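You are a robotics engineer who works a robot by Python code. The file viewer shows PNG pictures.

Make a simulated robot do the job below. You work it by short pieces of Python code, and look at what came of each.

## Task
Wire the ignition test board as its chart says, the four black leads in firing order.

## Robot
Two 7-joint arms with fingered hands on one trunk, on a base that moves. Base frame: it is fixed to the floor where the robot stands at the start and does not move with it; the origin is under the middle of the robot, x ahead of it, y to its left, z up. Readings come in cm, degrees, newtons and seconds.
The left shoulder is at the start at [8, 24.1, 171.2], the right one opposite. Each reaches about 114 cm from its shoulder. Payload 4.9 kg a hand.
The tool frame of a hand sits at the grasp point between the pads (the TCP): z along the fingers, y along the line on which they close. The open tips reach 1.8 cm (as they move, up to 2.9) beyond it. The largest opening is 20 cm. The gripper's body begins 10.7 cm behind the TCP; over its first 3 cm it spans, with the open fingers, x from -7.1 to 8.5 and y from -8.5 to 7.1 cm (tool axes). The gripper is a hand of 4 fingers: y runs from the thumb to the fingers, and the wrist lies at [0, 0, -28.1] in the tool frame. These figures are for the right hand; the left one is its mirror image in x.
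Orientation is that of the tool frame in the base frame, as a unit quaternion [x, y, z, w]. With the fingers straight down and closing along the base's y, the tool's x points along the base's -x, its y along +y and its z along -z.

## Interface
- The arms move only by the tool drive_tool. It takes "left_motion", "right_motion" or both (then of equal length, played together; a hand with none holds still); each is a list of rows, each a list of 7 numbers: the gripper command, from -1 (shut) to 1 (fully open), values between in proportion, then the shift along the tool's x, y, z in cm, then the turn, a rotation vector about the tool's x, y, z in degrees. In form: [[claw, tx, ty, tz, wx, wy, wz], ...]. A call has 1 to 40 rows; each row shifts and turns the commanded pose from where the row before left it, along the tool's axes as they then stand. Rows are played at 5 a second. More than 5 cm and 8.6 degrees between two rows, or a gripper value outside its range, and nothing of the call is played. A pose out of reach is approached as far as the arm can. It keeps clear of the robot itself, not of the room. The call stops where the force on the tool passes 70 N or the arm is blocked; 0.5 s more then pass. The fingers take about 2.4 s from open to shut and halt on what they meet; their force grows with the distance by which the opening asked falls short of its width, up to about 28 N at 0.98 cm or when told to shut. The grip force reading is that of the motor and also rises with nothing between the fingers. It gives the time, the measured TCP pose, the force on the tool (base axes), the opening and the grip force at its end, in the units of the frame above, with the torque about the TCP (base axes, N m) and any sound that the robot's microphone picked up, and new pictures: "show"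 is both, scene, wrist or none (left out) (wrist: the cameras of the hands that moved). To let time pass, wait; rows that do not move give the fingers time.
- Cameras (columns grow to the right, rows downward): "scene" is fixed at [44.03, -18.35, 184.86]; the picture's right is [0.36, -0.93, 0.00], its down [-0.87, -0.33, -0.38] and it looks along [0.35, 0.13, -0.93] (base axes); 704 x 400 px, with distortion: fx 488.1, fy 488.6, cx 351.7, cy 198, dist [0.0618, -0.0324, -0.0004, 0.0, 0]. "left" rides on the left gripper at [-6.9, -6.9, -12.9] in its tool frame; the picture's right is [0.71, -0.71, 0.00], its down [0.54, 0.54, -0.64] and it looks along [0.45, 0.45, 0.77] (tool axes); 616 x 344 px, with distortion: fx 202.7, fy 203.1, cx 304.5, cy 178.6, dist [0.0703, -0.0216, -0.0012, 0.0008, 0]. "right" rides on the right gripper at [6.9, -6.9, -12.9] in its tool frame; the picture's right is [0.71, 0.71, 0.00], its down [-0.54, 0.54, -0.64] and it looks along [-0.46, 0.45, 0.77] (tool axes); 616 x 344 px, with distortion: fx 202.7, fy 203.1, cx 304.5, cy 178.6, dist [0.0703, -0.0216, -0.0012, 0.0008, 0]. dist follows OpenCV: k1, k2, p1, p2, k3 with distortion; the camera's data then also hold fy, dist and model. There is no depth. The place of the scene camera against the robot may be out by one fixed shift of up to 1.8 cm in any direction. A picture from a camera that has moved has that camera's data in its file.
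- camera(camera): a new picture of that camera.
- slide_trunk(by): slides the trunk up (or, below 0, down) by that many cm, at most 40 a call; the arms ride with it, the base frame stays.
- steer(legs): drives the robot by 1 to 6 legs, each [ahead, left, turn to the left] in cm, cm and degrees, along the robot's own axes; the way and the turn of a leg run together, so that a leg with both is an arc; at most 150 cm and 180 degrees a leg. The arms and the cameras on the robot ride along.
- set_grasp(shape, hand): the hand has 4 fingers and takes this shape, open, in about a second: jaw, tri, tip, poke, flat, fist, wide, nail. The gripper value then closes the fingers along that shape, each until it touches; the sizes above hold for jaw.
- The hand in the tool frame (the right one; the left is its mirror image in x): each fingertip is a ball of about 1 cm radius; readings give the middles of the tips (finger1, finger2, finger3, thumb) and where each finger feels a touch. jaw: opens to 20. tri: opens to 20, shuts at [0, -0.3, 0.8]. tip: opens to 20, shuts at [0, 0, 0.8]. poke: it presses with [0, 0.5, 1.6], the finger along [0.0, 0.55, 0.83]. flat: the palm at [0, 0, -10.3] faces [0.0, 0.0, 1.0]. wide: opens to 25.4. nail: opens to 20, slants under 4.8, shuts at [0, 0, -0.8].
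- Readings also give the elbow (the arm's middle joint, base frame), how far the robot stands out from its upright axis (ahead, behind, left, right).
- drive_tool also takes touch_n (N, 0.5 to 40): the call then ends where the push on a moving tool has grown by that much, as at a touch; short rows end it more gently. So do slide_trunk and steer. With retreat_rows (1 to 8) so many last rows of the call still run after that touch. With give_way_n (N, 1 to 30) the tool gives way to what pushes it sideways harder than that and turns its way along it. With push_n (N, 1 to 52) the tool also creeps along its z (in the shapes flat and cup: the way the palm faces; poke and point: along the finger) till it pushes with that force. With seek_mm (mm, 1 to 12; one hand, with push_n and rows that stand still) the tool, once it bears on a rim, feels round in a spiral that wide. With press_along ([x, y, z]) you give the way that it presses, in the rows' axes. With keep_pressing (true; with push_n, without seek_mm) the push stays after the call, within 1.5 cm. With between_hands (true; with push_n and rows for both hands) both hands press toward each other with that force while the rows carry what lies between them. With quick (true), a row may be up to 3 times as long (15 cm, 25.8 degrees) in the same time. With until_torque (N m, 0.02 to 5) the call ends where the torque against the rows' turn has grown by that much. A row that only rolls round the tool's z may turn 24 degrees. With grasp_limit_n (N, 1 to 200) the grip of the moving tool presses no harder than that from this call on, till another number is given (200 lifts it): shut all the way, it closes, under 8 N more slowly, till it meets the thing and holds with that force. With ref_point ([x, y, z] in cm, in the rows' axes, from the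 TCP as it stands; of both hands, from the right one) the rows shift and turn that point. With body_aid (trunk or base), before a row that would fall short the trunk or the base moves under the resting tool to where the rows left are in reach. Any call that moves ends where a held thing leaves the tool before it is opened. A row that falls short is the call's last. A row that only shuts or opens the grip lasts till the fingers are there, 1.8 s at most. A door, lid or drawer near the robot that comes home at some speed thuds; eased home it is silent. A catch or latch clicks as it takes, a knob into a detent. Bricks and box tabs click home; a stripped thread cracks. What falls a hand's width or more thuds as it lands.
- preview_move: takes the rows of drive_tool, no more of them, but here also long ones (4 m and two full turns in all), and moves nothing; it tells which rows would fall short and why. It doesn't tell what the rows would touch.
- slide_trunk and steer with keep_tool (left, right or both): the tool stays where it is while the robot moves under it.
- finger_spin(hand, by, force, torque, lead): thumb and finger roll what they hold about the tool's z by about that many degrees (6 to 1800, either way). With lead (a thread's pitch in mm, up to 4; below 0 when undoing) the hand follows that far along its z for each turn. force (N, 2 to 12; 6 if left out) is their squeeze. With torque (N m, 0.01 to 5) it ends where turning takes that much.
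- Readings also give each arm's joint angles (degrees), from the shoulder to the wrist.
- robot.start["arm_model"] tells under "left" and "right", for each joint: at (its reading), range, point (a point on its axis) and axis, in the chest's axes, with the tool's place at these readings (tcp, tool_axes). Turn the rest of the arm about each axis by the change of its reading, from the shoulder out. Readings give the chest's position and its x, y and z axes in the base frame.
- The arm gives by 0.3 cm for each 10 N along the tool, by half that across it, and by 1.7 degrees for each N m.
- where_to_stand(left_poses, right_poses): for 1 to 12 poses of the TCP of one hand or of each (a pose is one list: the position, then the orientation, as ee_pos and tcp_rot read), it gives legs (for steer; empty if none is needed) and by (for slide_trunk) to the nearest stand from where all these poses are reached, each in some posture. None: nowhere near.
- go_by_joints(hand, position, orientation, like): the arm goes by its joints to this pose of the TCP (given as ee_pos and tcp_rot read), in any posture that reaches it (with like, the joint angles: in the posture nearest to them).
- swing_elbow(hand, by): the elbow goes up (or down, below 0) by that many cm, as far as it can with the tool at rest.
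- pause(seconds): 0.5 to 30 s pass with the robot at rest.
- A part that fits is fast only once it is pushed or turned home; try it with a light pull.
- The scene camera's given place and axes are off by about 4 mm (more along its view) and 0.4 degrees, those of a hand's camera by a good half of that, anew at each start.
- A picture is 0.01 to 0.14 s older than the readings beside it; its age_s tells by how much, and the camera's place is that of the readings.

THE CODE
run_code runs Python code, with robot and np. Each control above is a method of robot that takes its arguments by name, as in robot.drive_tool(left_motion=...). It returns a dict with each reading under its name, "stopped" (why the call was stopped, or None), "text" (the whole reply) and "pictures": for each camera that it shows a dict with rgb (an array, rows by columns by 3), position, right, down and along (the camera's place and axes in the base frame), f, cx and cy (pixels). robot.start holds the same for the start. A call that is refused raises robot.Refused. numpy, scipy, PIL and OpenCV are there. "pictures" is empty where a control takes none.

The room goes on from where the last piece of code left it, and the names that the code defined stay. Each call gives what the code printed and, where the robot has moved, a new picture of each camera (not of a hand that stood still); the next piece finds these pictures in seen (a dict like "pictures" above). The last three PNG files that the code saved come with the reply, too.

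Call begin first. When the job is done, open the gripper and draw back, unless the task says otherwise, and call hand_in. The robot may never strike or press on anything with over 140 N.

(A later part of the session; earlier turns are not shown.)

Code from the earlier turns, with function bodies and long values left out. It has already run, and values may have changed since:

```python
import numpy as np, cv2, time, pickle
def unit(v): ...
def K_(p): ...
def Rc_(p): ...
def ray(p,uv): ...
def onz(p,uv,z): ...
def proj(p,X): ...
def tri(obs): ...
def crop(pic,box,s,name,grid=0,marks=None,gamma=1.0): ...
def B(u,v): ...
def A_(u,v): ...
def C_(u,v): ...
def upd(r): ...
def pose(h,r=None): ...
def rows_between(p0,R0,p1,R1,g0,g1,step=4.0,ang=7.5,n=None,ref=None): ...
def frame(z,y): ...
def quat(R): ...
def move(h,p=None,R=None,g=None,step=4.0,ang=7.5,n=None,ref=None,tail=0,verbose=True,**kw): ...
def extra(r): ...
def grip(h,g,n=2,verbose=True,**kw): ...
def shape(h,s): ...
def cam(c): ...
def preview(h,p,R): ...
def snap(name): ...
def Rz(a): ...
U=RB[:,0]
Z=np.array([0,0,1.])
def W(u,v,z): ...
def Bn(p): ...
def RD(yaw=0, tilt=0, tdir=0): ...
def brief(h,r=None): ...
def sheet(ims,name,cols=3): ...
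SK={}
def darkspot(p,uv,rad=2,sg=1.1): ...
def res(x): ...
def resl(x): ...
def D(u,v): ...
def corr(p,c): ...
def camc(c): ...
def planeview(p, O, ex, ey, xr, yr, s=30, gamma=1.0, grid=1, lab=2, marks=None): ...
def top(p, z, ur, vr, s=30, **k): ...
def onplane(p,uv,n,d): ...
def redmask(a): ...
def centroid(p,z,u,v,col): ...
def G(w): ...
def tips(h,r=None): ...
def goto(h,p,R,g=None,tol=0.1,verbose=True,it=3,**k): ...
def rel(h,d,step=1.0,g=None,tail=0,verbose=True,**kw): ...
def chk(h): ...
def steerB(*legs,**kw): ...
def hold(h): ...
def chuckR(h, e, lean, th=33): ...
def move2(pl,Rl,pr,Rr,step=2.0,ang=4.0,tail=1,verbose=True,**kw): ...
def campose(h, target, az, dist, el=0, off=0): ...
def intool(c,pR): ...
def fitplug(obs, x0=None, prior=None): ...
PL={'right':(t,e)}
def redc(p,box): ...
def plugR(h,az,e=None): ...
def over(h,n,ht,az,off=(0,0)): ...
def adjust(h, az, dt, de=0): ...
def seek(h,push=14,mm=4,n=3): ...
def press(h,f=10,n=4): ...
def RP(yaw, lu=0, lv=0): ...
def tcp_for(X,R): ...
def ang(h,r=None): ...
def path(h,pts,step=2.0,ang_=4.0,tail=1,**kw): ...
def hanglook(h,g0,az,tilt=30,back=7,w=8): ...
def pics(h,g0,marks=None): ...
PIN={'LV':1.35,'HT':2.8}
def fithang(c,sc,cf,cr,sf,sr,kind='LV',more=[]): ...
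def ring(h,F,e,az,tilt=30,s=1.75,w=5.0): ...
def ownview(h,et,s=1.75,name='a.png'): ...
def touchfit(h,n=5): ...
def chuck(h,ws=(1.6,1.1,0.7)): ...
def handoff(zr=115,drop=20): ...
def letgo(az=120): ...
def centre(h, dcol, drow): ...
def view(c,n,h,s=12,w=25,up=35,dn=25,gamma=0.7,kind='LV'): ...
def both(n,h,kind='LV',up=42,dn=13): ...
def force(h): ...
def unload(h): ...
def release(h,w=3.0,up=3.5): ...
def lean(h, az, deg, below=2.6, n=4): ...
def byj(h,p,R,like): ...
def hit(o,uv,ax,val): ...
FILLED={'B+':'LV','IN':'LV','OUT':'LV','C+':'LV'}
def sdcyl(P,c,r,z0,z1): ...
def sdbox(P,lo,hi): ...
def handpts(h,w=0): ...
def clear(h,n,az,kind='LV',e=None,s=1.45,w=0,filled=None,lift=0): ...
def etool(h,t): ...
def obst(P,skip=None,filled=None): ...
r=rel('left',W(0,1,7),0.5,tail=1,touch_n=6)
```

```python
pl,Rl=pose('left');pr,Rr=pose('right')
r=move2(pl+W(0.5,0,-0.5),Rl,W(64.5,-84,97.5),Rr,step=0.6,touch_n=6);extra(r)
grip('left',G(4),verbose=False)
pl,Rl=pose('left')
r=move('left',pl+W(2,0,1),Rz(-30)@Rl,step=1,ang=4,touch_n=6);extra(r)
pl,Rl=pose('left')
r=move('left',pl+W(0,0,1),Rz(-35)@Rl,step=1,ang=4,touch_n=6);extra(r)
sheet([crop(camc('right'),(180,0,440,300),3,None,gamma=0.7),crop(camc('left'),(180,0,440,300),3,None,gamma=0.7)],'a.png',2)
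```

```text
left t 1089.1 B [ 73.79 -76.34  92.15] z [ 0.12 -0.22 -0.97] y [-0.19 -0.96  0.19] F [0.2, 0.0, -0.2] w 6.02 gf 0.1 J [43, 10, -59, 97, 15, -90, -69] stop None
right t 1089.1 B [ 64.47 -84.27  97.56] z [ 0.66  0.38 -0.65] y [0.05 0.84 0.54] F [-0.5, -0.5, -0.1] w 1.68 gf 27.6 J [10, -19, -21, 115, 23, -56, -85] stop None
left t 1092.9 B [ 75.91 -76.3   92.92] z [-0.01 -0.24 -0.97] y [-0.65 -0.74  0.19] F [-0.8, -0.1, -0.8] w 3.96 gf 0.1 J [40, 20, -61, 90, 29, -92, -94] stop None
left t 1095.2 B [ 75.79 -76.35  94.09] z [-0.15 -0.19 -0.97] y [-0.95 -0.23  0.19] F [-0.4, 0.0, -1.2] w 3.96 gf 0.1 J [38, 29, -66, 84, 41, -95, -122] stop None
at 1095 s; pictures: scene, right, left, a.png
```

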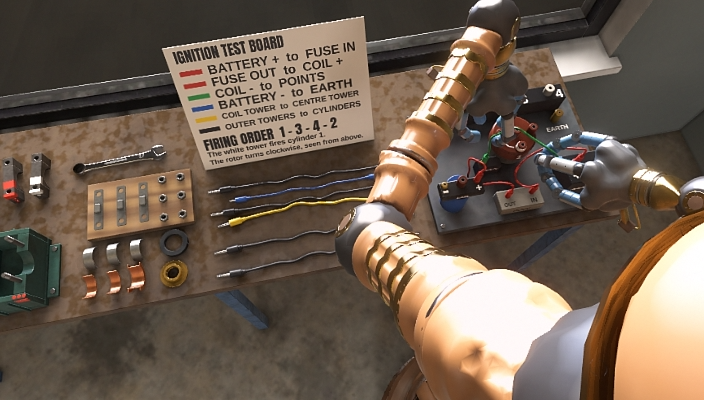

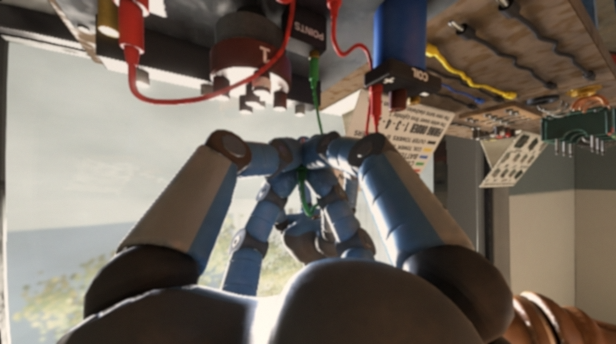

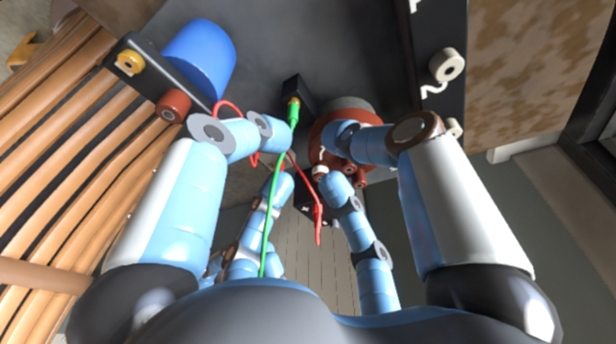

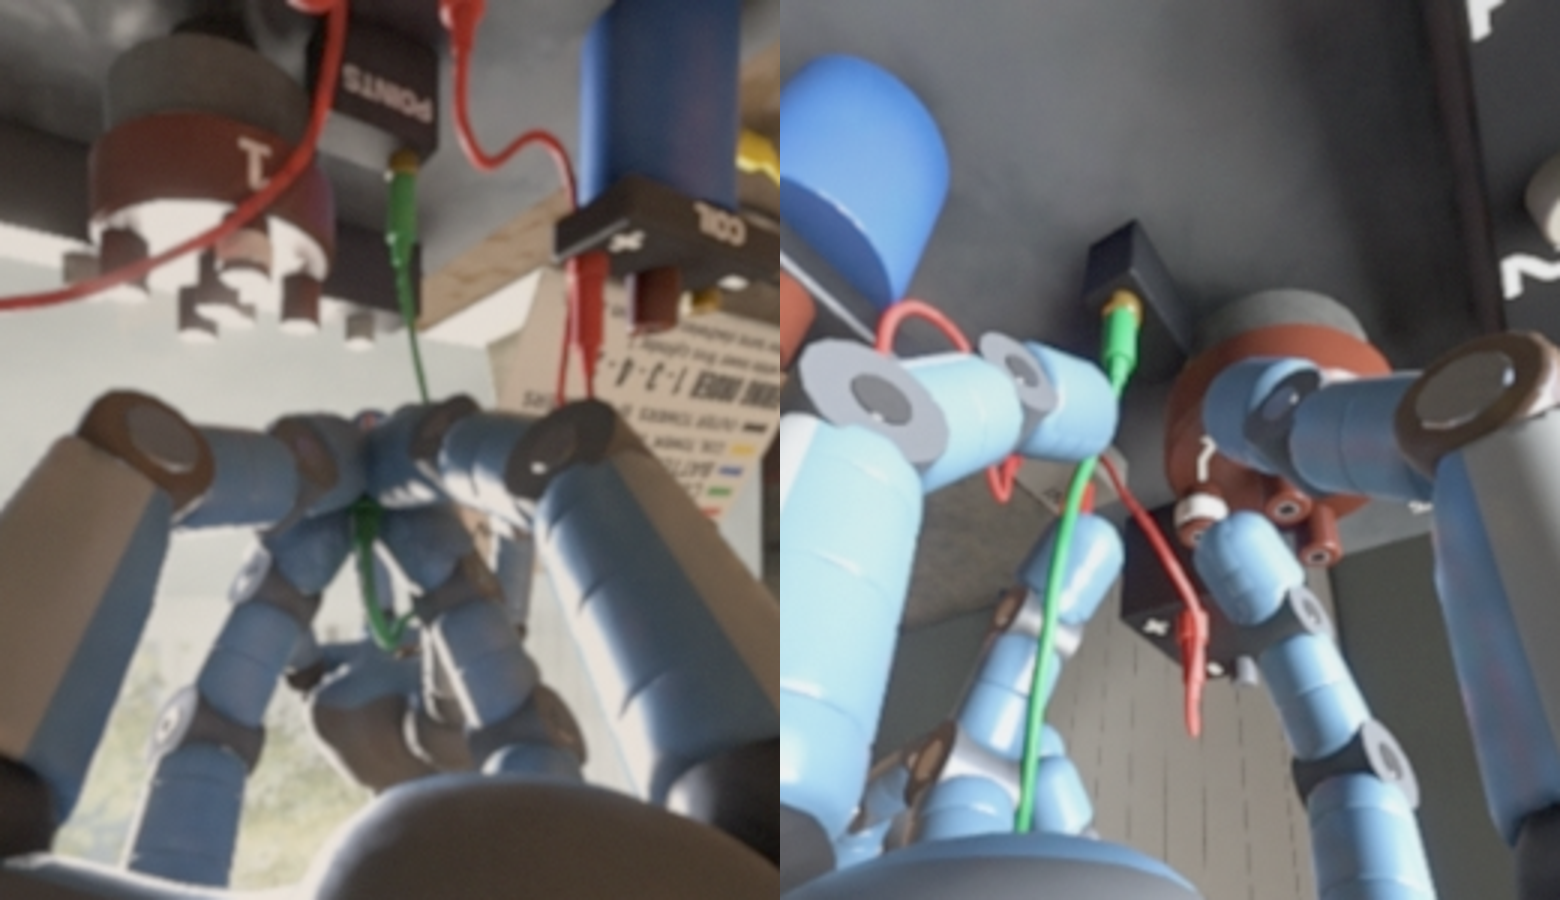

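```python
pl,Rl=pose('left')
r=move('left',W(73.2,-77.3,95),Rl,g=G(5),step=0.6,touch_n=5);extra(r)
r=rel('left',W(0,0,6),0.4,tail=1,touch_n=4);extra(r)
sc=camc('scene')
sheet([crop(sc,(440,70,640,270),4,None,gamma=0.7),crop(camc('left'),(180,0,440,300),3,None,gamma=0.7)],'a.png',2)
```

```text
left t 1096.8 B [ 73.3  -77.32  94.92] z [-0.14 -0.2  -0.97] y [-0.95 -0.23  0.19] F [0.5, -0.8, -0.3] w 4.91 gf 0.0 J [39, 27, -68, 89, 39, -97, -120] stop None
left t 1100.5 B [ 73.42 -77.3  100.89] z [-0.15 -0.19 -0.97] y [-0.95 -0.23  0.19] F [-0.1, 1.0, -0.3] w 4.91 gf 0.0 J [39, 29, -66, 95, 42, -104, -116] stop None
    [[-3.6, 0.03, 0.8], [0.03, 3.5, 0.82], [3.44, -0.02, 0.82], [0.03, -3.39, 0.77]] None
at 1101 s; pictures: scene, left, a.png
```

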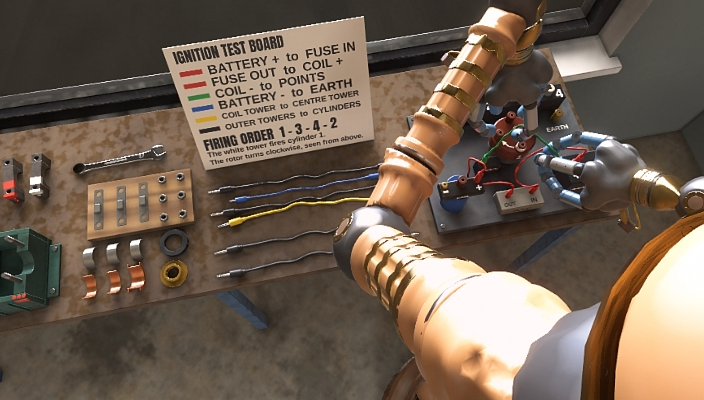

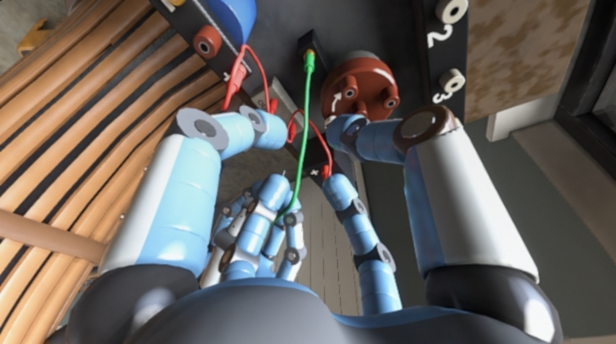

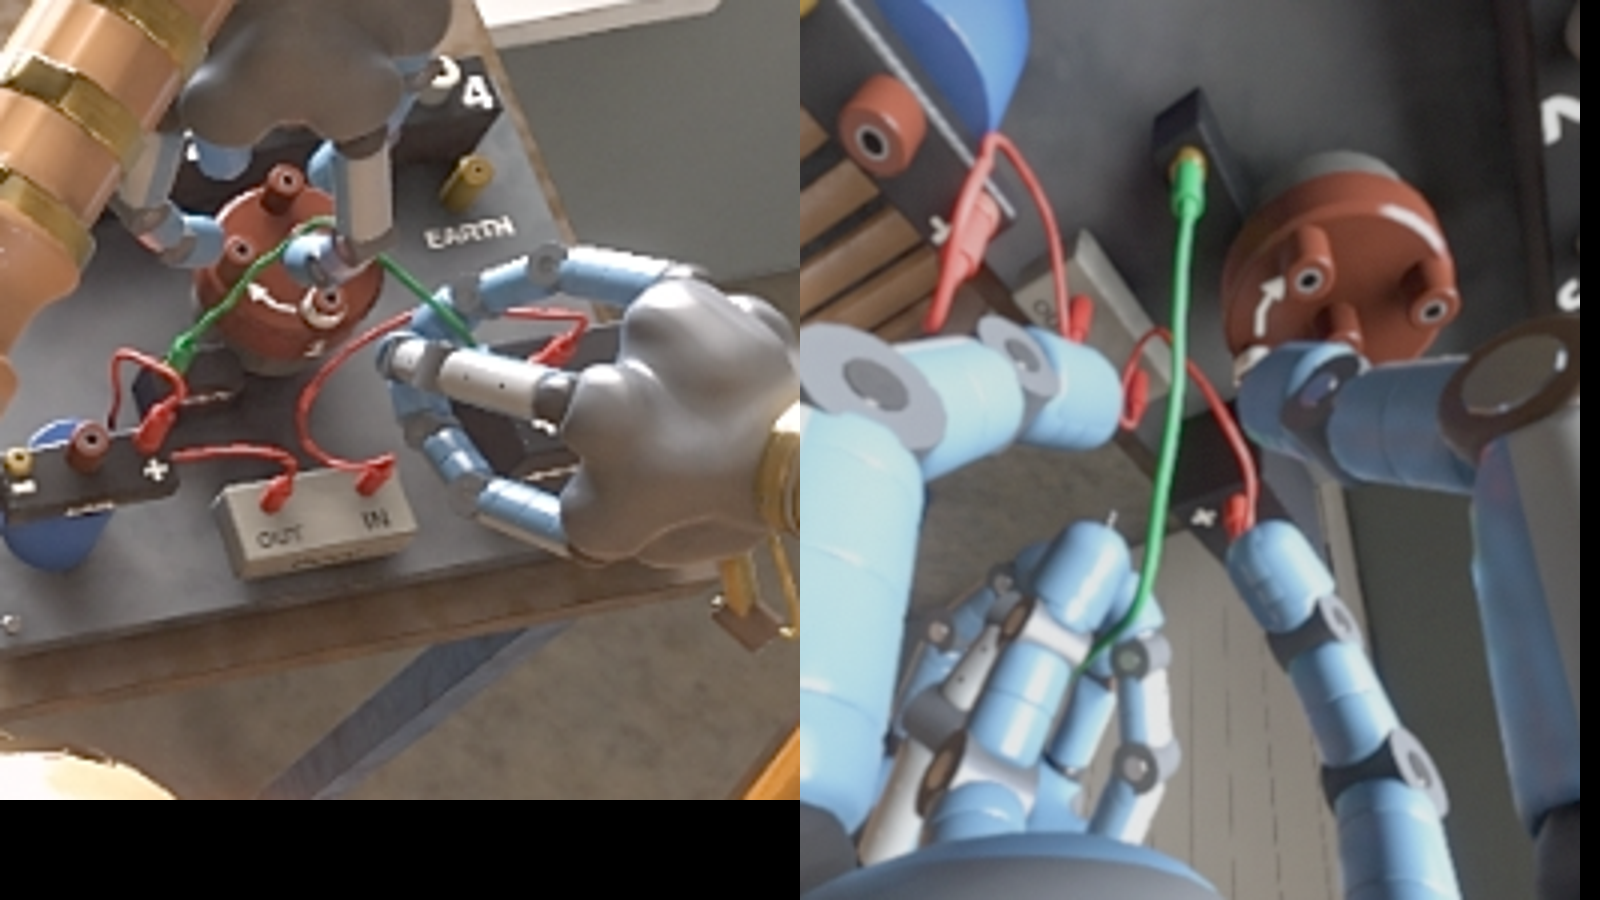

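```python
r=rel('left',W(0,1,6),0.5,tail=1,touch_n=4,verbose=False);extra(r)
r=rel('left',W(2,16,0),1.5,tail=1,touch_n=6);extra(r)
FILLED['pts']='LV'
for az in(65,80):
    p,R=campose('left',SK['C-'],az,29,15,22);print(az,Bn(p));preview('left',p,R)
for az in(150,165):
    p,R=over('right','C-',2,az);print(az,Bn(p),clear('right','C-',az));preview('right',p,R)
touchfit('right')
```

```text
left t 1111.8 B [ 75.19 -60.3  106.86] z [-0.15 -0.19 -0.97] y [-0.95 -0.23  0.19] F [0.1, 0.2, 0.1] w 4.91 gf 0.0 J [64, 46, -85, 103, 62, -100, -117] stop None
    [[-3.6, 0.03, 0.8], [0.03, 3.5, 0.82], [3.44, -0.02, 0.82], [0.03, -3.39, 0.77]] None
65 [ 72.03 -54.95  97.48]
every row is in reach
left fingertips at the last pose, as now bent (base frame): [[87.7, -8.7, 95.1], [88.0, -11.4, 99.2], [92.9, -10.8, 99.2], [92.6, -8.1, 95.1]]
80 [ 69.07 -54.02  97.48]
every row is in reach
left fingertips at the last pose, as now bent (base frame): [[84.7, -10.1, 95.1], [85.6, -12.6, 99.2], [90.2, -10.8, 99.2], [89.3, -8.3, 95.1]]
150 [ 66.71 -65.49  94.38] (0.48, 'CT', 'f2.0')
every row is in reach
right fingertips at the last pose, as now bent (base frame): [[90.6, -20.3, 93.6], [92.1, -19.9, 94.2], [92.2, -22.1, 94.3], [90.6, -21.8, 93.6]]
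165 [ 66.66 -65.57  94.38] (0.66, 'CT', 'f2.0')
every row is in reach
right fingertips at the last pose, as now bent (base frame): [[90.4, -20.6, 93.6], [91.8, -19.8, 94.2], [92.4, -21.9, 94.3], [90.8, -22.0, 93.6]]
right touching [ True  True  True  True] gf 27.3 tips [ 1.1  -0.04  0.48  0.11  1.24  0.55 -1.43 -0.17  0.49 -0.03 -1.23  0.53] 
   centre [-0.14  0.1   0.58] e [-0.09  0.12 -0.99] tilt 8.5
at 1114 s; pictures: scene, left
```

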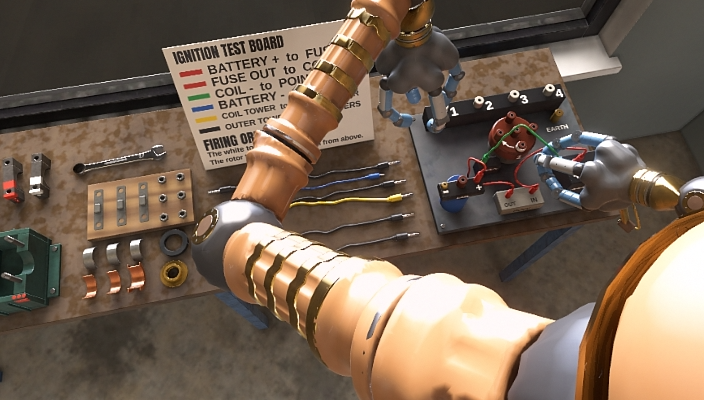

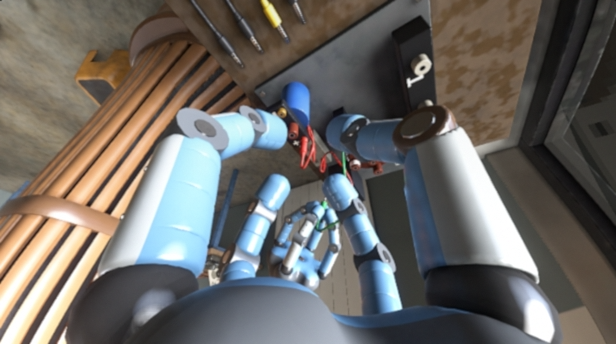

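```python
c_,e_=touchfit('right',8);e_=unit(e_+etool('right',12));PL['right']=(c_-(PIN['LV']+1.5)*e_,e_)
p,R=campose('left',SK['C-'],72,30,15,22)
r=move('left',p,R,step=2,ang=5,tail=1);extra(r)
p,R=over('right','C-',2,160)
r=path('right',[(W(64,-77,100.5),plugR('right',-175)),(p+4*Z,R)],step=1.2,touch_n=6)
goto('right',p,R,step=0.6,it=2,touch_n=4)
both('C-','right',up=50,dn=12)
```

```text
right touching [ True  True  True  True] gf 26.8 tips [ 1.12  0.01  0.48  0.11  1.24  0.55 -1.43 -0.17  0.49 -0.03 -1.23  0.53] 
   centre [-0.15  0.09  0.58] e [-0.11  0.13 -0.99] tilt 9.7
left t 1120.9 B [ 70.93 -53.6   97.8 ] z [-0.26 -0.8  -0.54] y [-0.79 -0.15  0.59] F [0.5, -0.4, 0.6] w 4.91 gf 0.1 J [80, 32, -78, 75, 87, -97, -147] stop None
right t 1130.1 B [ 66.73 -65.74  98.25] z [ 0.18 -0.06 -0.98] y [0.89 0.43 0.14] F [-1.0, -0.8, 0.2] w 1.64 gf 27.3 J [-16, 23, -43, 89, 6, -101, 22] stop None
right t 1133.7 B [ 66.85 -65.57  94.2 ] z [ 0.18 -0.06 -0.98] y [0.89 0.43 0.14] F [-0.1, 0.3, 0.0] w 1.64 gf 26.9 J [-16, 22, -43, 85, 5, -96, 22] stop None
C- marks [303.03  96.06 303.61 111.42 303.59 121.63] px/cm 7.27 right az -18
C- marks [301.09 126.63 301.42 140.54 301.46 150.49] px/cm 10.0 right az 70
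at 1134 s; pictures: scene, right, left, a.png
```

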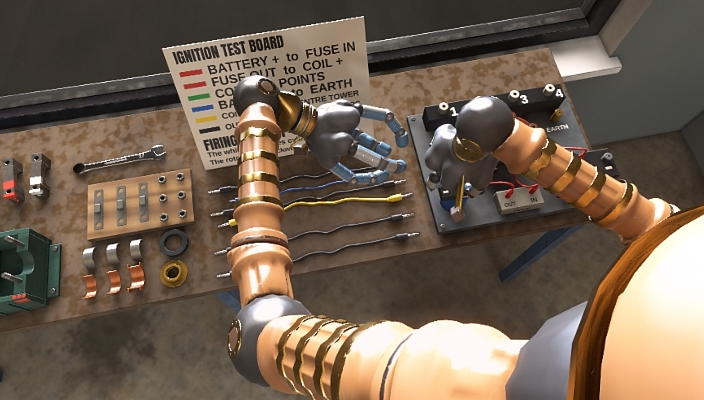

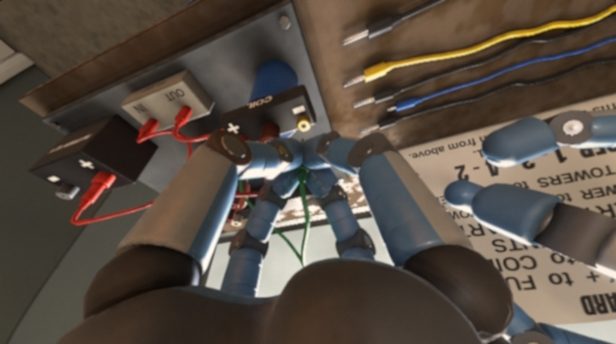

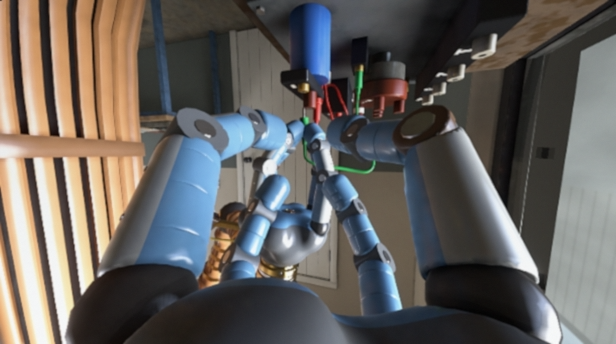

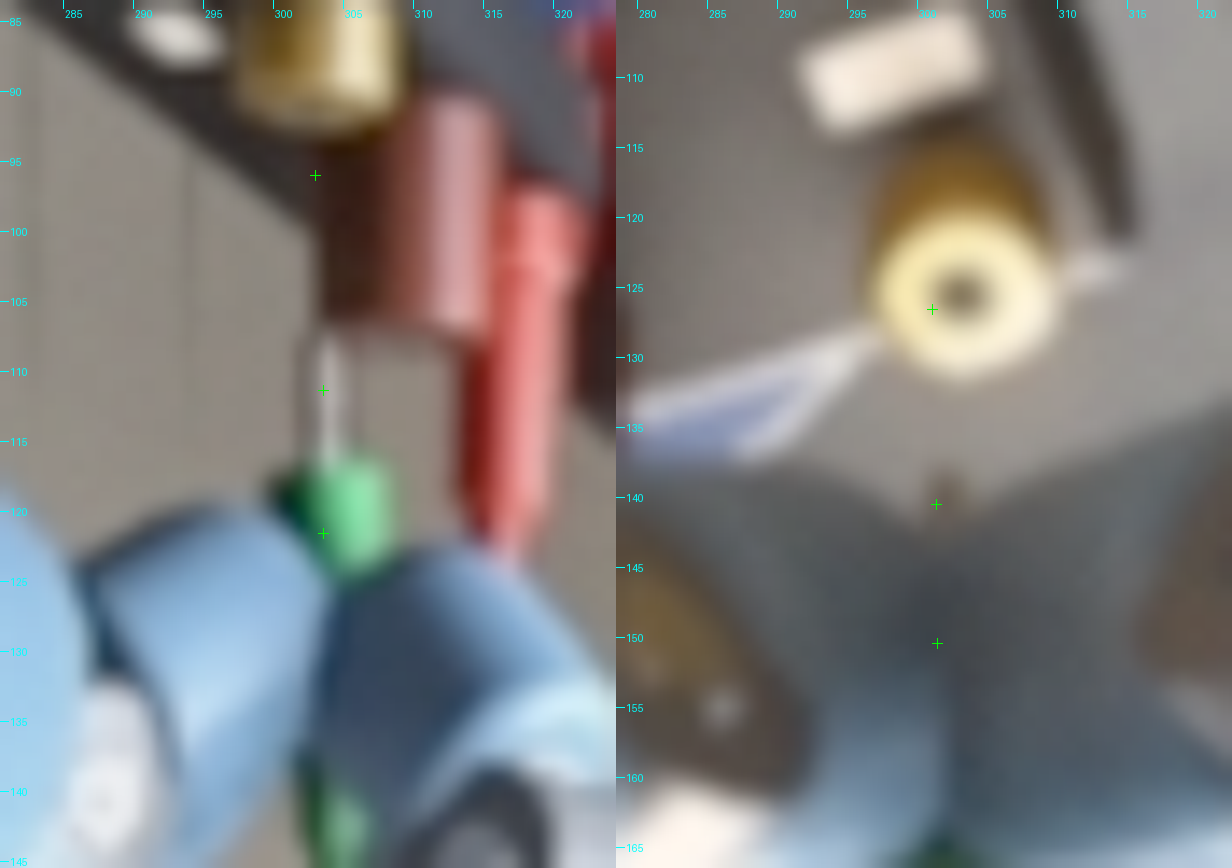

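```python
def insert(h,ht,shift=np.zeros(3),f=18,depth=1.35):
    p0=pose(h)[0]
    rel(h,shift-max(0,ht-0.6)*Z,0.4,tail=3,verbose=False)
    r=rel(h,-(1.2+depth*0.6)*Z,0.1,touch_n=2.5,verbose=False);print('touch after',round((p0-pose(h)[0])[2],2),r['stopped'] is not None)
    r=press(h,8,n=6);d=(p0-pose(h)[0])[2]-ht;print('depth',round(d,2))
    if d>0.3 and 'snap' not in r['text']:
        r=press(h,f,n=10);print('depth',round((p0-pose(h)[0])[2]-ht,2))
    return r
insert('right',2.2,0.1*(Rz(70)@U))
both('C-','right',up=40,dn=20)
```

```text
touch after 2.29 True
right t 1140.1 B [ 66.78 -65.56  91.46] z [ 0.18 -0.06 -0.98] y [0.89 0.42 0.14] F [-0.5, -1.4, 6.1] w 1.66 gf 27.7 J [-16, 22, -45, 81, 5, -92, 23] stop None
   went [-0.07 -0.09 -0.45] [[0.58, -0.06, 0.63], [-0.03, 0.67, 0.48], [-0.66, 0.01, 0.52], [0.02, -0.52, 0.67]]
depth 0.54
right t 1142.3 B [ 66.79 -65.48  90.77] z [ 0.19 -0.06 -0.98] y [0.89 0.42 0.14] F [-3.4, -1.9, 17.6] w 1.74 gf 28.0 J [-16, 22, -45, 80, 5, -91, 23] stop None
   >> heard: snap
   went [ 0.02  0.08 -0.69] [[0.53, -0.02, 0.48], [-0.03, 0.68, 0.46], [-0.69, 0.09, 0.49], [0.05, -0.5, 0.47]]
depth 1.23
C- marks [303.42  95.79 303.56  84.14 303.49  94.89] px/cm 7.27 right az -18
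C- marks [299.81 150.05 301.07 139.47 301.05 149.43] px/cm 11.25 right az 70
at 1142 s; pictures: scene, right, a.png
```

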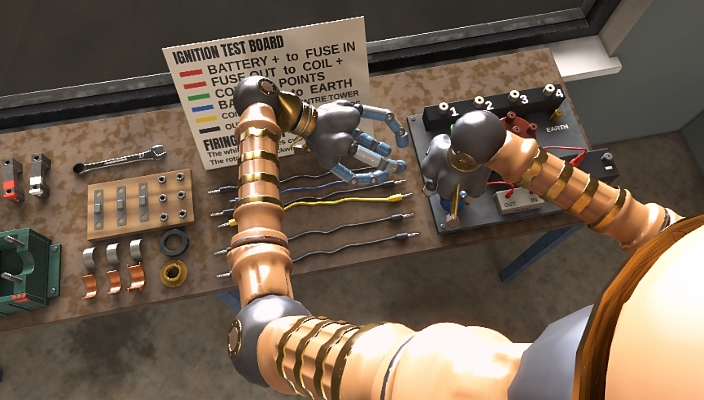

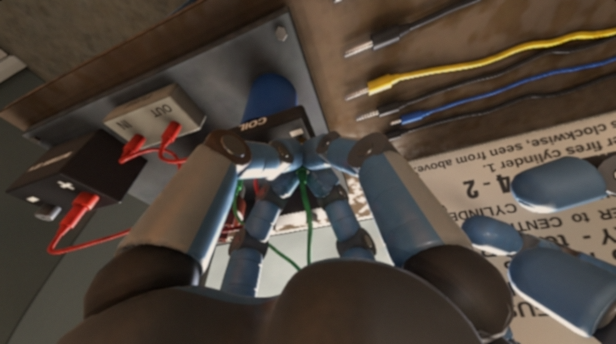

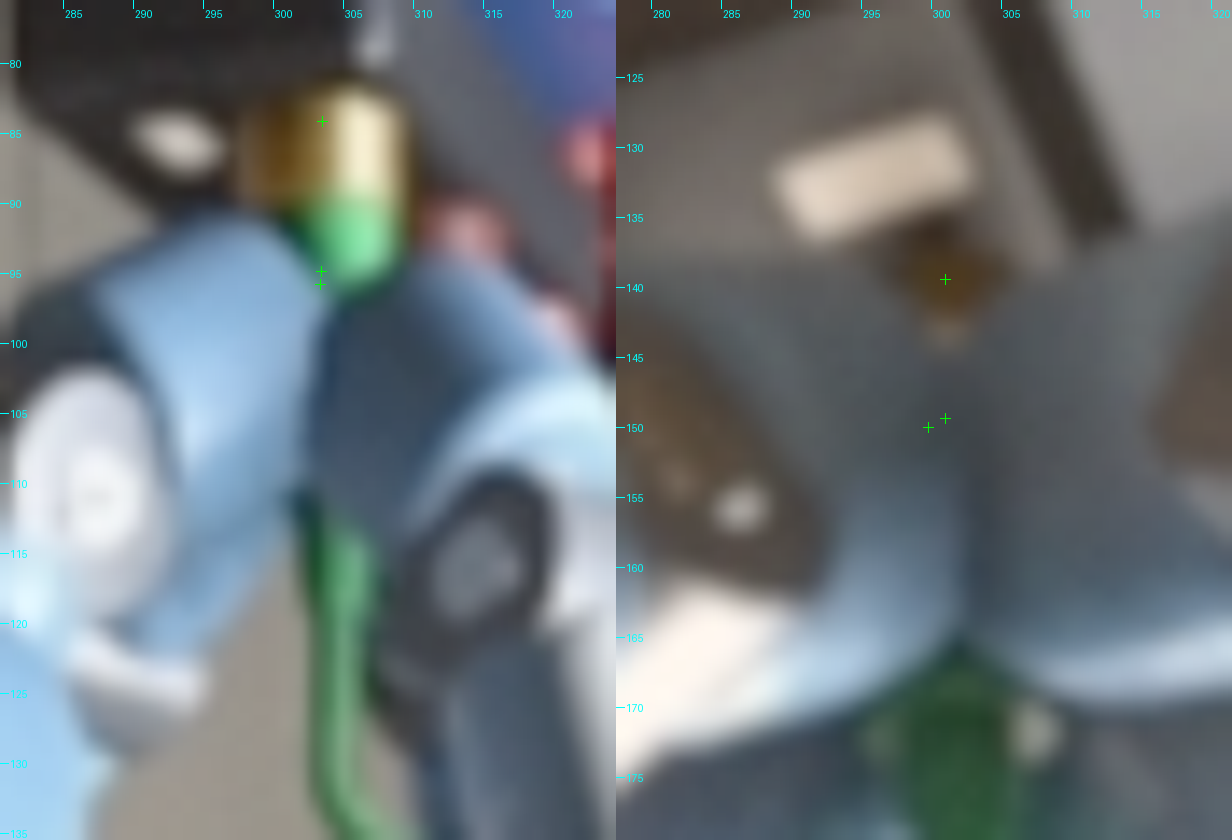

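```python
def withdraw(h,w0=2.2,w1=5,up=11,side=np.zeros(3)):
    unload(h);grip(h,G(w0),n=3,verbose=False)
    r=rel(h,Z*2.5,0.5,tail=1,verbose=False)
    if r['stopped']:print(r['stopped']);r=rel(h,Z*0.5,0.5,tail=1,verbose=False)
    grip(h,G(w1),n=2,verbose=False)
    r=rel(h,Z*up+side,0.4,tail=1,touch_n=3.5,verbose=False);brief(h);extra(r);return r
r=withdraw('right',side=W(-1.5,0.5,0))
sheet([crop(camc('left'),(200,0,440,260),3,None,gamma=0.7),crop(camc('right'),(180,0,420,260),3,None,gamma=0.7)],'a.png',2)
```

```text
force [-2.8  1.8  0.9]
right t 1158.2 B [ 65.15 -65.03 104.49] z [ 0.18 -0.06 -0.98] y [0.89 0.43 0.14] F [0.6, 0.4, 1.2] w 5.09 gf 0.1 J [-17, 24, -43, 97, 7, -110, 23] stop None
at 1158 s; pictures: scene, right, a.png
```

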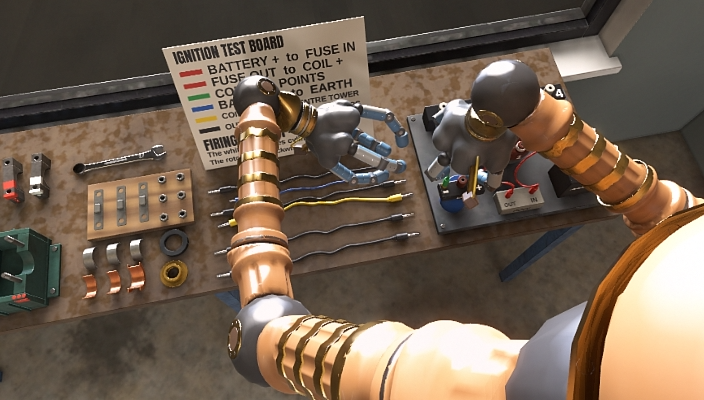

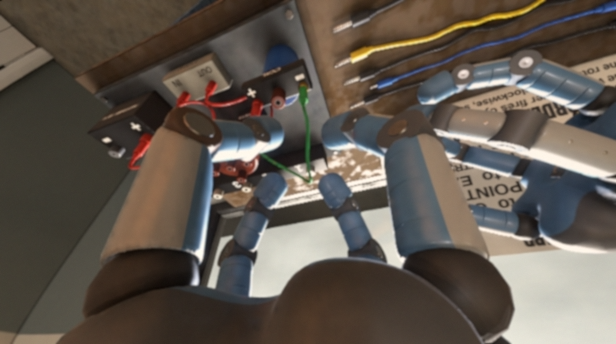

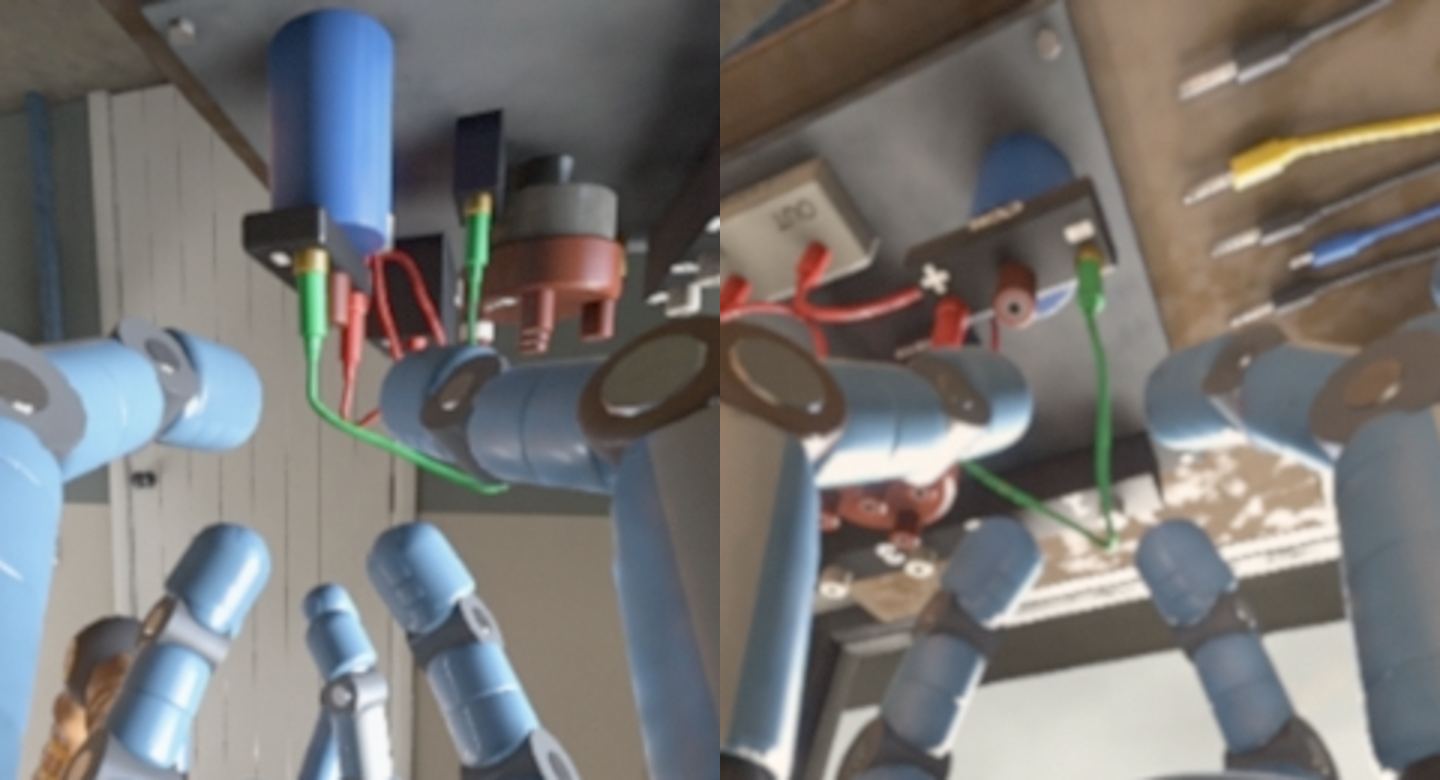

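```python
FILLED['C-']='LV'
def park():
    p,R=pose('right')
    if p[2]<106: rel('right',Z*(106-p[2]),1.5,verbose=False)
    r=move('right',W(62,-92,112),chuckR('right',Z,Rz(-110)@U,30),g=G(5),step=3,tail=1);extra(r)
park()
def topick(u=72):
    p,R=pose('left')
    r=move('left',W(68,-42,106),RP(-180,-8,12),g=G(3),step=3,verbose=False);extra(r)
    r=move('left',W(u-2,-45,99),RP(-90,0,2),g=G(3),step=3,verbose=False);extra(r)
    shape('left','tip');grip('left',G(1.7),verbose=False);brief('left')
def leadmap(vr=(-66,-44),z=76.6):
    sc=camc('scene');c=camc('left')
    sheet([top(sc,z,(57,86),vr,s=28),top(c,z,(57,86),vr,s=28)],'a.png',2);return c
topick(74);c=leadmap()
```

```text
right t 1161.9 B [ 61.88 -91.91 111.99] z [ 0.17  0.48 -0.86] y [-0.46  0.81  0.36] F [-0.2, 0.2, 0.0] w 5.09 gf 0.0 J [29, 6, -35, 122, 37, -114, -101] stop None
left t 1172.3 B [ 71.92 -45.06  99.03] z [-0.   -0.04 -1.  ] y [ 1. -0. -0.] F [-0.5, 0.8, -0.3] w 1.7 gf 0.1 J [89, 32, -92, 108, 36, -103, 25] stop None
at 1172 s; pictures: scene, right, left, a.png
```

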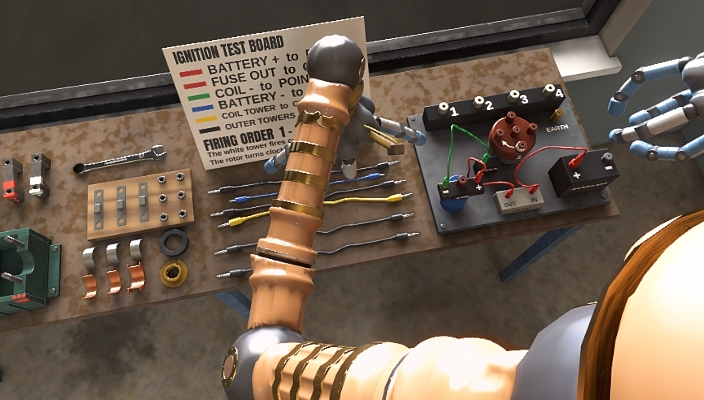

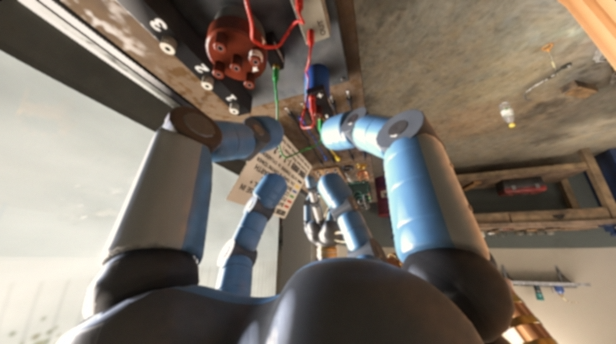

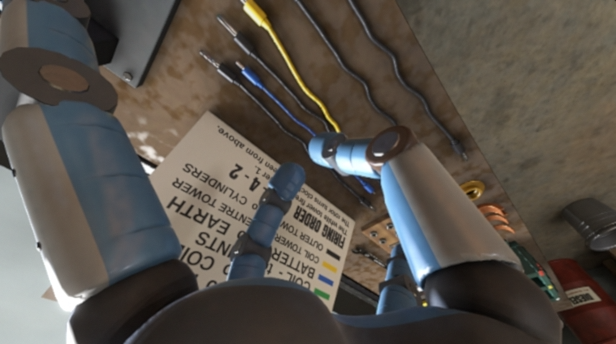

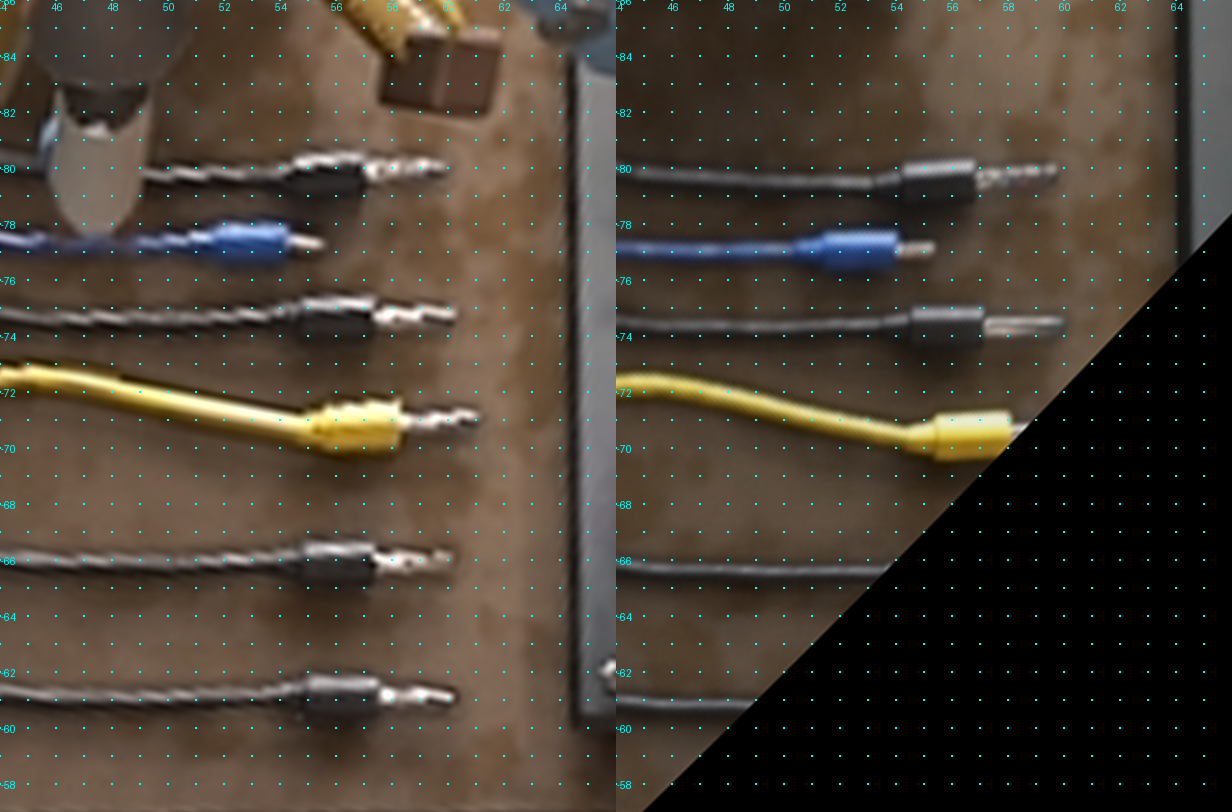

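```python
sc=camc('scene');print([Bn(onz(sc,(454,126),z)) for z in(90,93,96)])
R=RP(-90,0,3)
r=path('left',[(tcp_for(W(76,-43,90),R),R),(tcp_for(W(77.1,-44,81.5),R),R),(tcp_for(W(77.1,-52.55,80),R),R)],step=1.5)
goto('left',tcp_for(W(77.15,-52.55,79.0),R),R,step=1,it=2,touch_n=3)
c=camc('left');T=np.array(tips('left'));print([Bn(t) for t in T])
top(c,76.6,(70,84),(-60,-46),s=50).save('a.png')
```

```text
[array([ 79.74, -71.01,  90.  ]), array([ 78.11, -69.98,  93.  ]), array([ 76.48, -68.94,  96.  ])]
left t 1176.6 B [ 77.25 -52.37  80.89] z [ 0.   -0.05 -1.  ] y [ 1. -0.  0.] F [-0.7, 0.0, 0.0] w 1.76 gf 0.0 J [69, 28, -87, 78, 31, -79, 24] stop None
left t 1177.7 B [ 77.1  -52.58  79.76] z [ 0.   -0.06 -1.  ] y [1. 0. 0.] F [-0.2, -0.9, -0.7] w 1.76 gf 0.0 J [68, 28, -86, 76, 31, -78, 23] stop None
[array([ 77.13, -67.04,  82.02]), array([ 78.84, -52.62,  78.99]), array([ 77.07, -38.16,  80.04]), array([ 75.27, -52.6 ,  78.95])]
at 1178 s; pictures: scene, left, a.png
```

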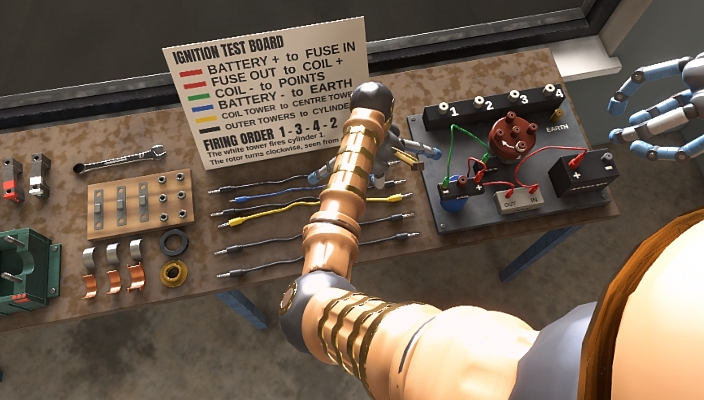

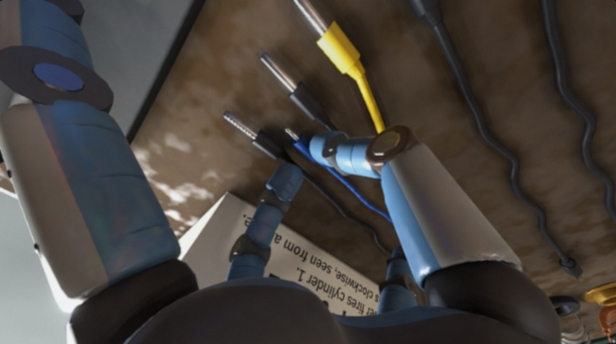

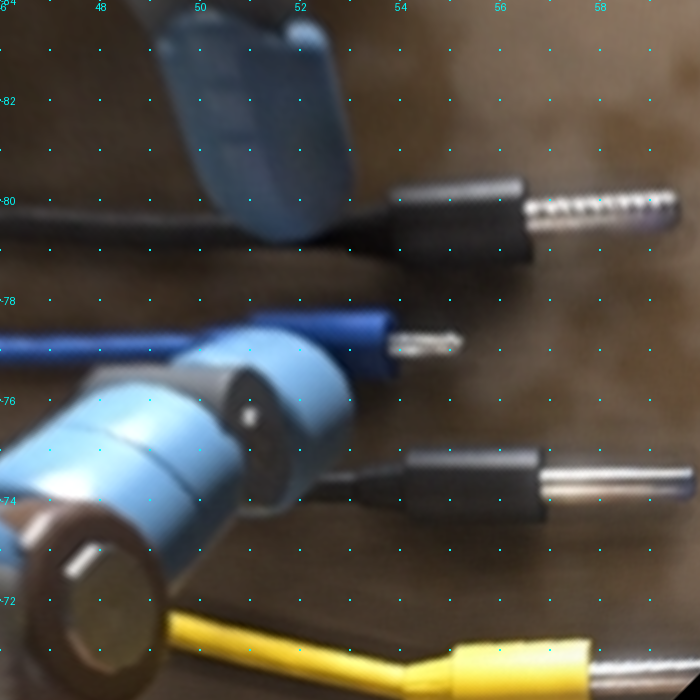

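```python
grip('left',G(1.2),n=2,verbose=False)
rel('left',W(0.02,0.2,0),1,tail=2,verbose=False)
r=rel('left',-2.2*Z,0.15,touch_n=2.0);extra(r)
grip('left',G(1.9),n=2)
r=rel('left',-0.7*Z,0.1,touch_n=2.5);extra(r)
r=grip('left',-1,n=4,grasp_limit_n=6);ang('left')
c=camc('left');crop(c,(230,90,380,210),7,'a.png',gamma=0.7)
```

```text
left t 1182.6 B [ 77.05 -52.36  78.31] z [ 0.   -0.06 -1.  ] y [1. 0. 0.] F [-1.0, 0.3, 2.1] w 1.21 gf 0.1 J [67, 27, -86, 74, 31, -76, 23] stop stopped in row 12 (left hand): the force on the tool changed by as much as was asked; the commanded pose now lies on the row's line, as far along as the tool got
    [[-14.6, -0.01, -1.25], [0.02, 1.43, 0.86], [14.57, 0.02, -1.24], [-0.07, -1.53, 0.82]] [None, [-0.43, 2.09, 1.49], None, None]
   >> stopped in row 12 (left hand): the force on the tool changed by as much as was asked; the commanded pose now lies on the row's line, as far along as the tool got
left w 2.08 gf 0.0 [[-14.6, -0.01, -1.25], [0.02, 2.09, 0.79], [14.57, 0.02, -1.24], [-0.03, -1.92, 0.78]] [('left_touch', [None, [-0.61, 2.36, 1.59], None, None])] [-0.4, 0.9, 1.3] None
left t 1185.5 B [ 77.11 -52.35  78.1 ] z [ 0.   -0.06 -1.  ] y [1. 0. 0.] F [-0.4, 0.8, 1.8] w 1.93 gf 0.0 J [67, 27, -86, 73, 31, -75, 23] stop stopped in row 6 (left hand): the force on the tool changed by as much as was asked; the commanded pose now lies on the row's line, as far along as the tool got
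    [[-14.6, -0.01, -1.25], [-0.03, 1.8, 0.8], [14.57, 0.02, -1.24], [-0.03, -1.92, 0.78]] [None, [-0.57, 2.18, 1.34], None, None]
   >> stopped in row 6 (left hand): the force on the tool changed by as much as was asked; the commanded pose now lies on the row's line, as far along as the tool got
left w 0.37 gf 5.6 [[-12.84, 0.03, 0.13], [0.0, 1.24, 0.81], [13.03, 0.0, -0.07], [0.03, -1.1, 0.79]] [('left_touch', [None, [0.03, 0.52, 1.18], None, [-0.01, -0.46, 1.1]])] [0.5, 0.1, 0.5] None
   t 1187.2 w 0.37 gf 5.6 tips [ 0.    1.24  0.81  0.03 -1.1   0.79] contact [ 0.03  0.52  1.18 -0.01 -0.46  1.1 ] angle 26.6 None
at 1187 s; pictures: scene, left, a.png
```

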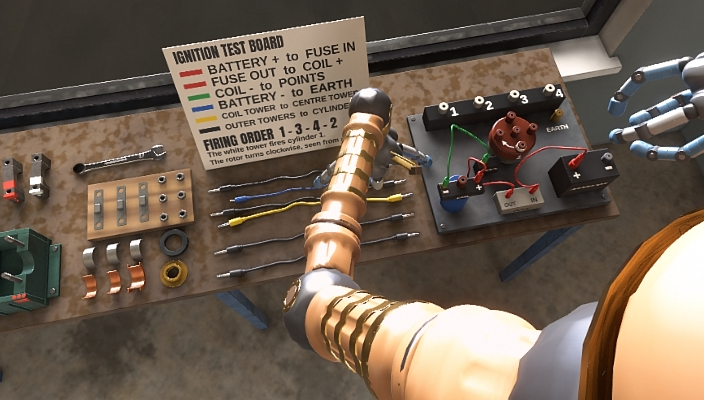

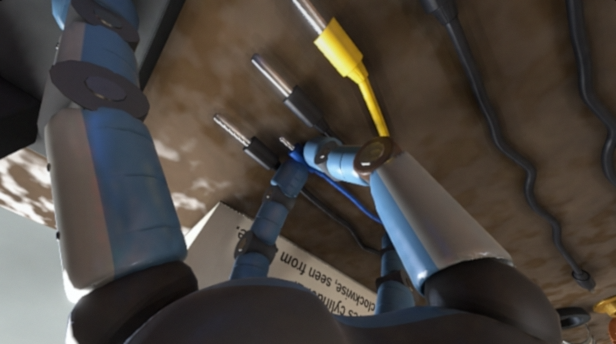

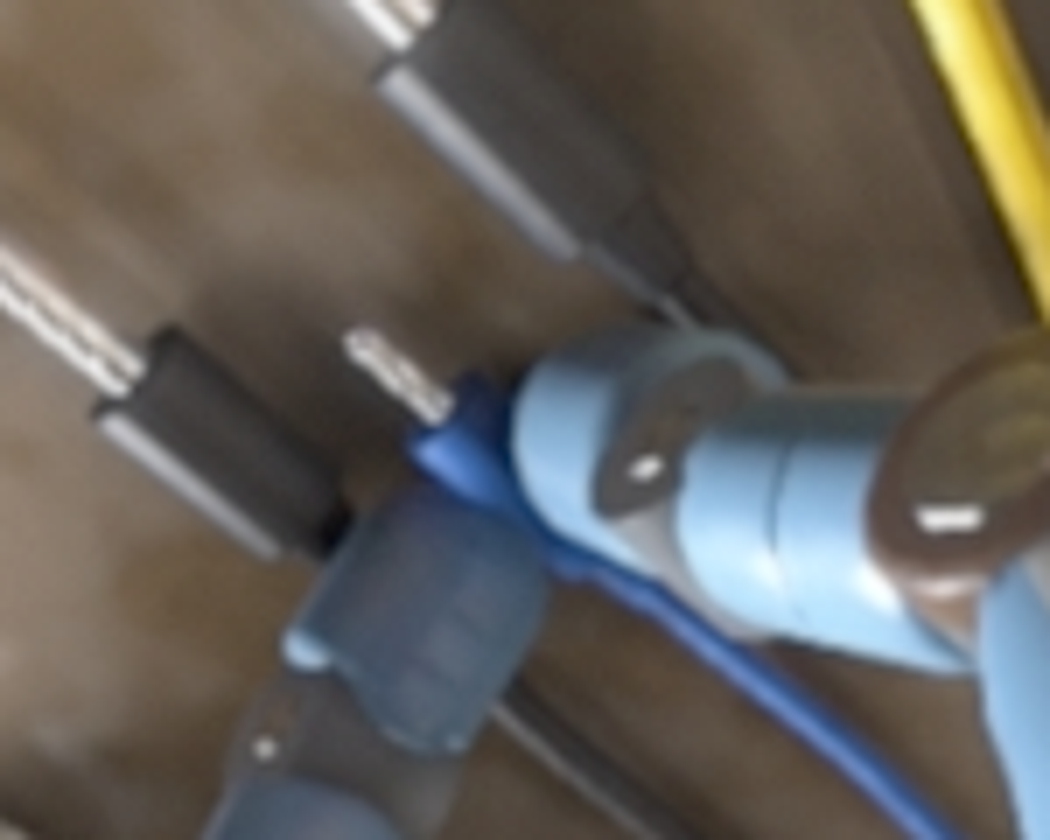

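```python
grip('left',G(1.0),n=2,verbose=False)
r=rel('left',-0.5*Z,0.07,touch_n=3.5);extra(r)
r=grip('left',-1,n=4,grasp_limit_n=6);ang('left')
r=rel('left',2.4*Z,0.6,tail=0,verbose=False);ang('left')
R=RP(-90,0,3)
r=path('left',[(tcp_for(W(81.5,-55,79.9),R),R),(tcp_for(W(82.3,-62.9,79.9),R),R)],step=1.0,touch_n=5)
ang('left')
c=camc('left');sc=camc('scene');sheet([crop(sc,(340,100,480,230),6,None),crop(c,(260,115,350,195),9,None,gamma=0.7,grid=10)],'a.png',2)
```

```text
left t 1189.9 B [ 77.07 -52.52  77.99] z [ 0.   -0.06 -1.  ] y [1. 0. 0.] F [-1.3, 0.2, 2.4] w 0.82 gf 0.0 J [67, 27, -86, 73, 31, -75, 23] stop stopped in row 6 (left hand): the force on the tool changed by as much as was asked; the commanded pose now lies on the row's line, as far along as the tool got
    [[-14.62, -0.01, -1.26], [0.04, 1.35, 0.8], [14.65, 0.04, -1.29], [0.03, -1.45, 0.88]] [None, [0.59, 1.28, 2.04], None, [0.49, -1.51, 1.95]]
   >> stopped in row 6 (left hand): the force on the tool changed by as much as was asked; the commanded pose now lies on the row's line, as far along as the tool got
left w 0.06 gf 4.6 [[-12.79, 0.0, 0.02], [0.04, 1.19, 0.86], [12.81, -0.05, 0.03], [0.04, -1.08, 0.91]] [('left_touch', [None, [0.13, 0.64, 1.4], None, [0.01, -0.41, 1.25]])] [0.0, 0.9, 4.1] None
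   t 1191.2 w 0.06 gf 4.6 tips [ 0.04  1.19  0.86  0.04 -1.08  0.91] contact [ 0.13  0.64  1.4   0.01 -0.41  1.25] angle 35.8 None
   t 1192.5 w 0.05 gf 5.1 tips [ 0.01  1.33  0.9   0.04 -1.08  0.91] contact [ 0.09  0.6   1.3  -0.02 -0.44  1.18] angle 26.1 None
left t 1199.0 B [ 82.4  -62.87  80.53] z [-0.   -0.05 -1.  ] y [ 1. -0. -0.] F [0.0, 0.0, -0.8] w 0.05 gf 4.9 J [44, 33, -76, 66, 35, -75, 32] stop None
   t 1199.0 w 0.05 gf 4.9 tips [ 0.14  1.21  0.89  0.04 -1.08  0.91] contact [ 0.07  0.61  1.33  0.   -0.39  1.24] angle 30.8 None
at 1199 s; pictures: scene, left, a.png
```

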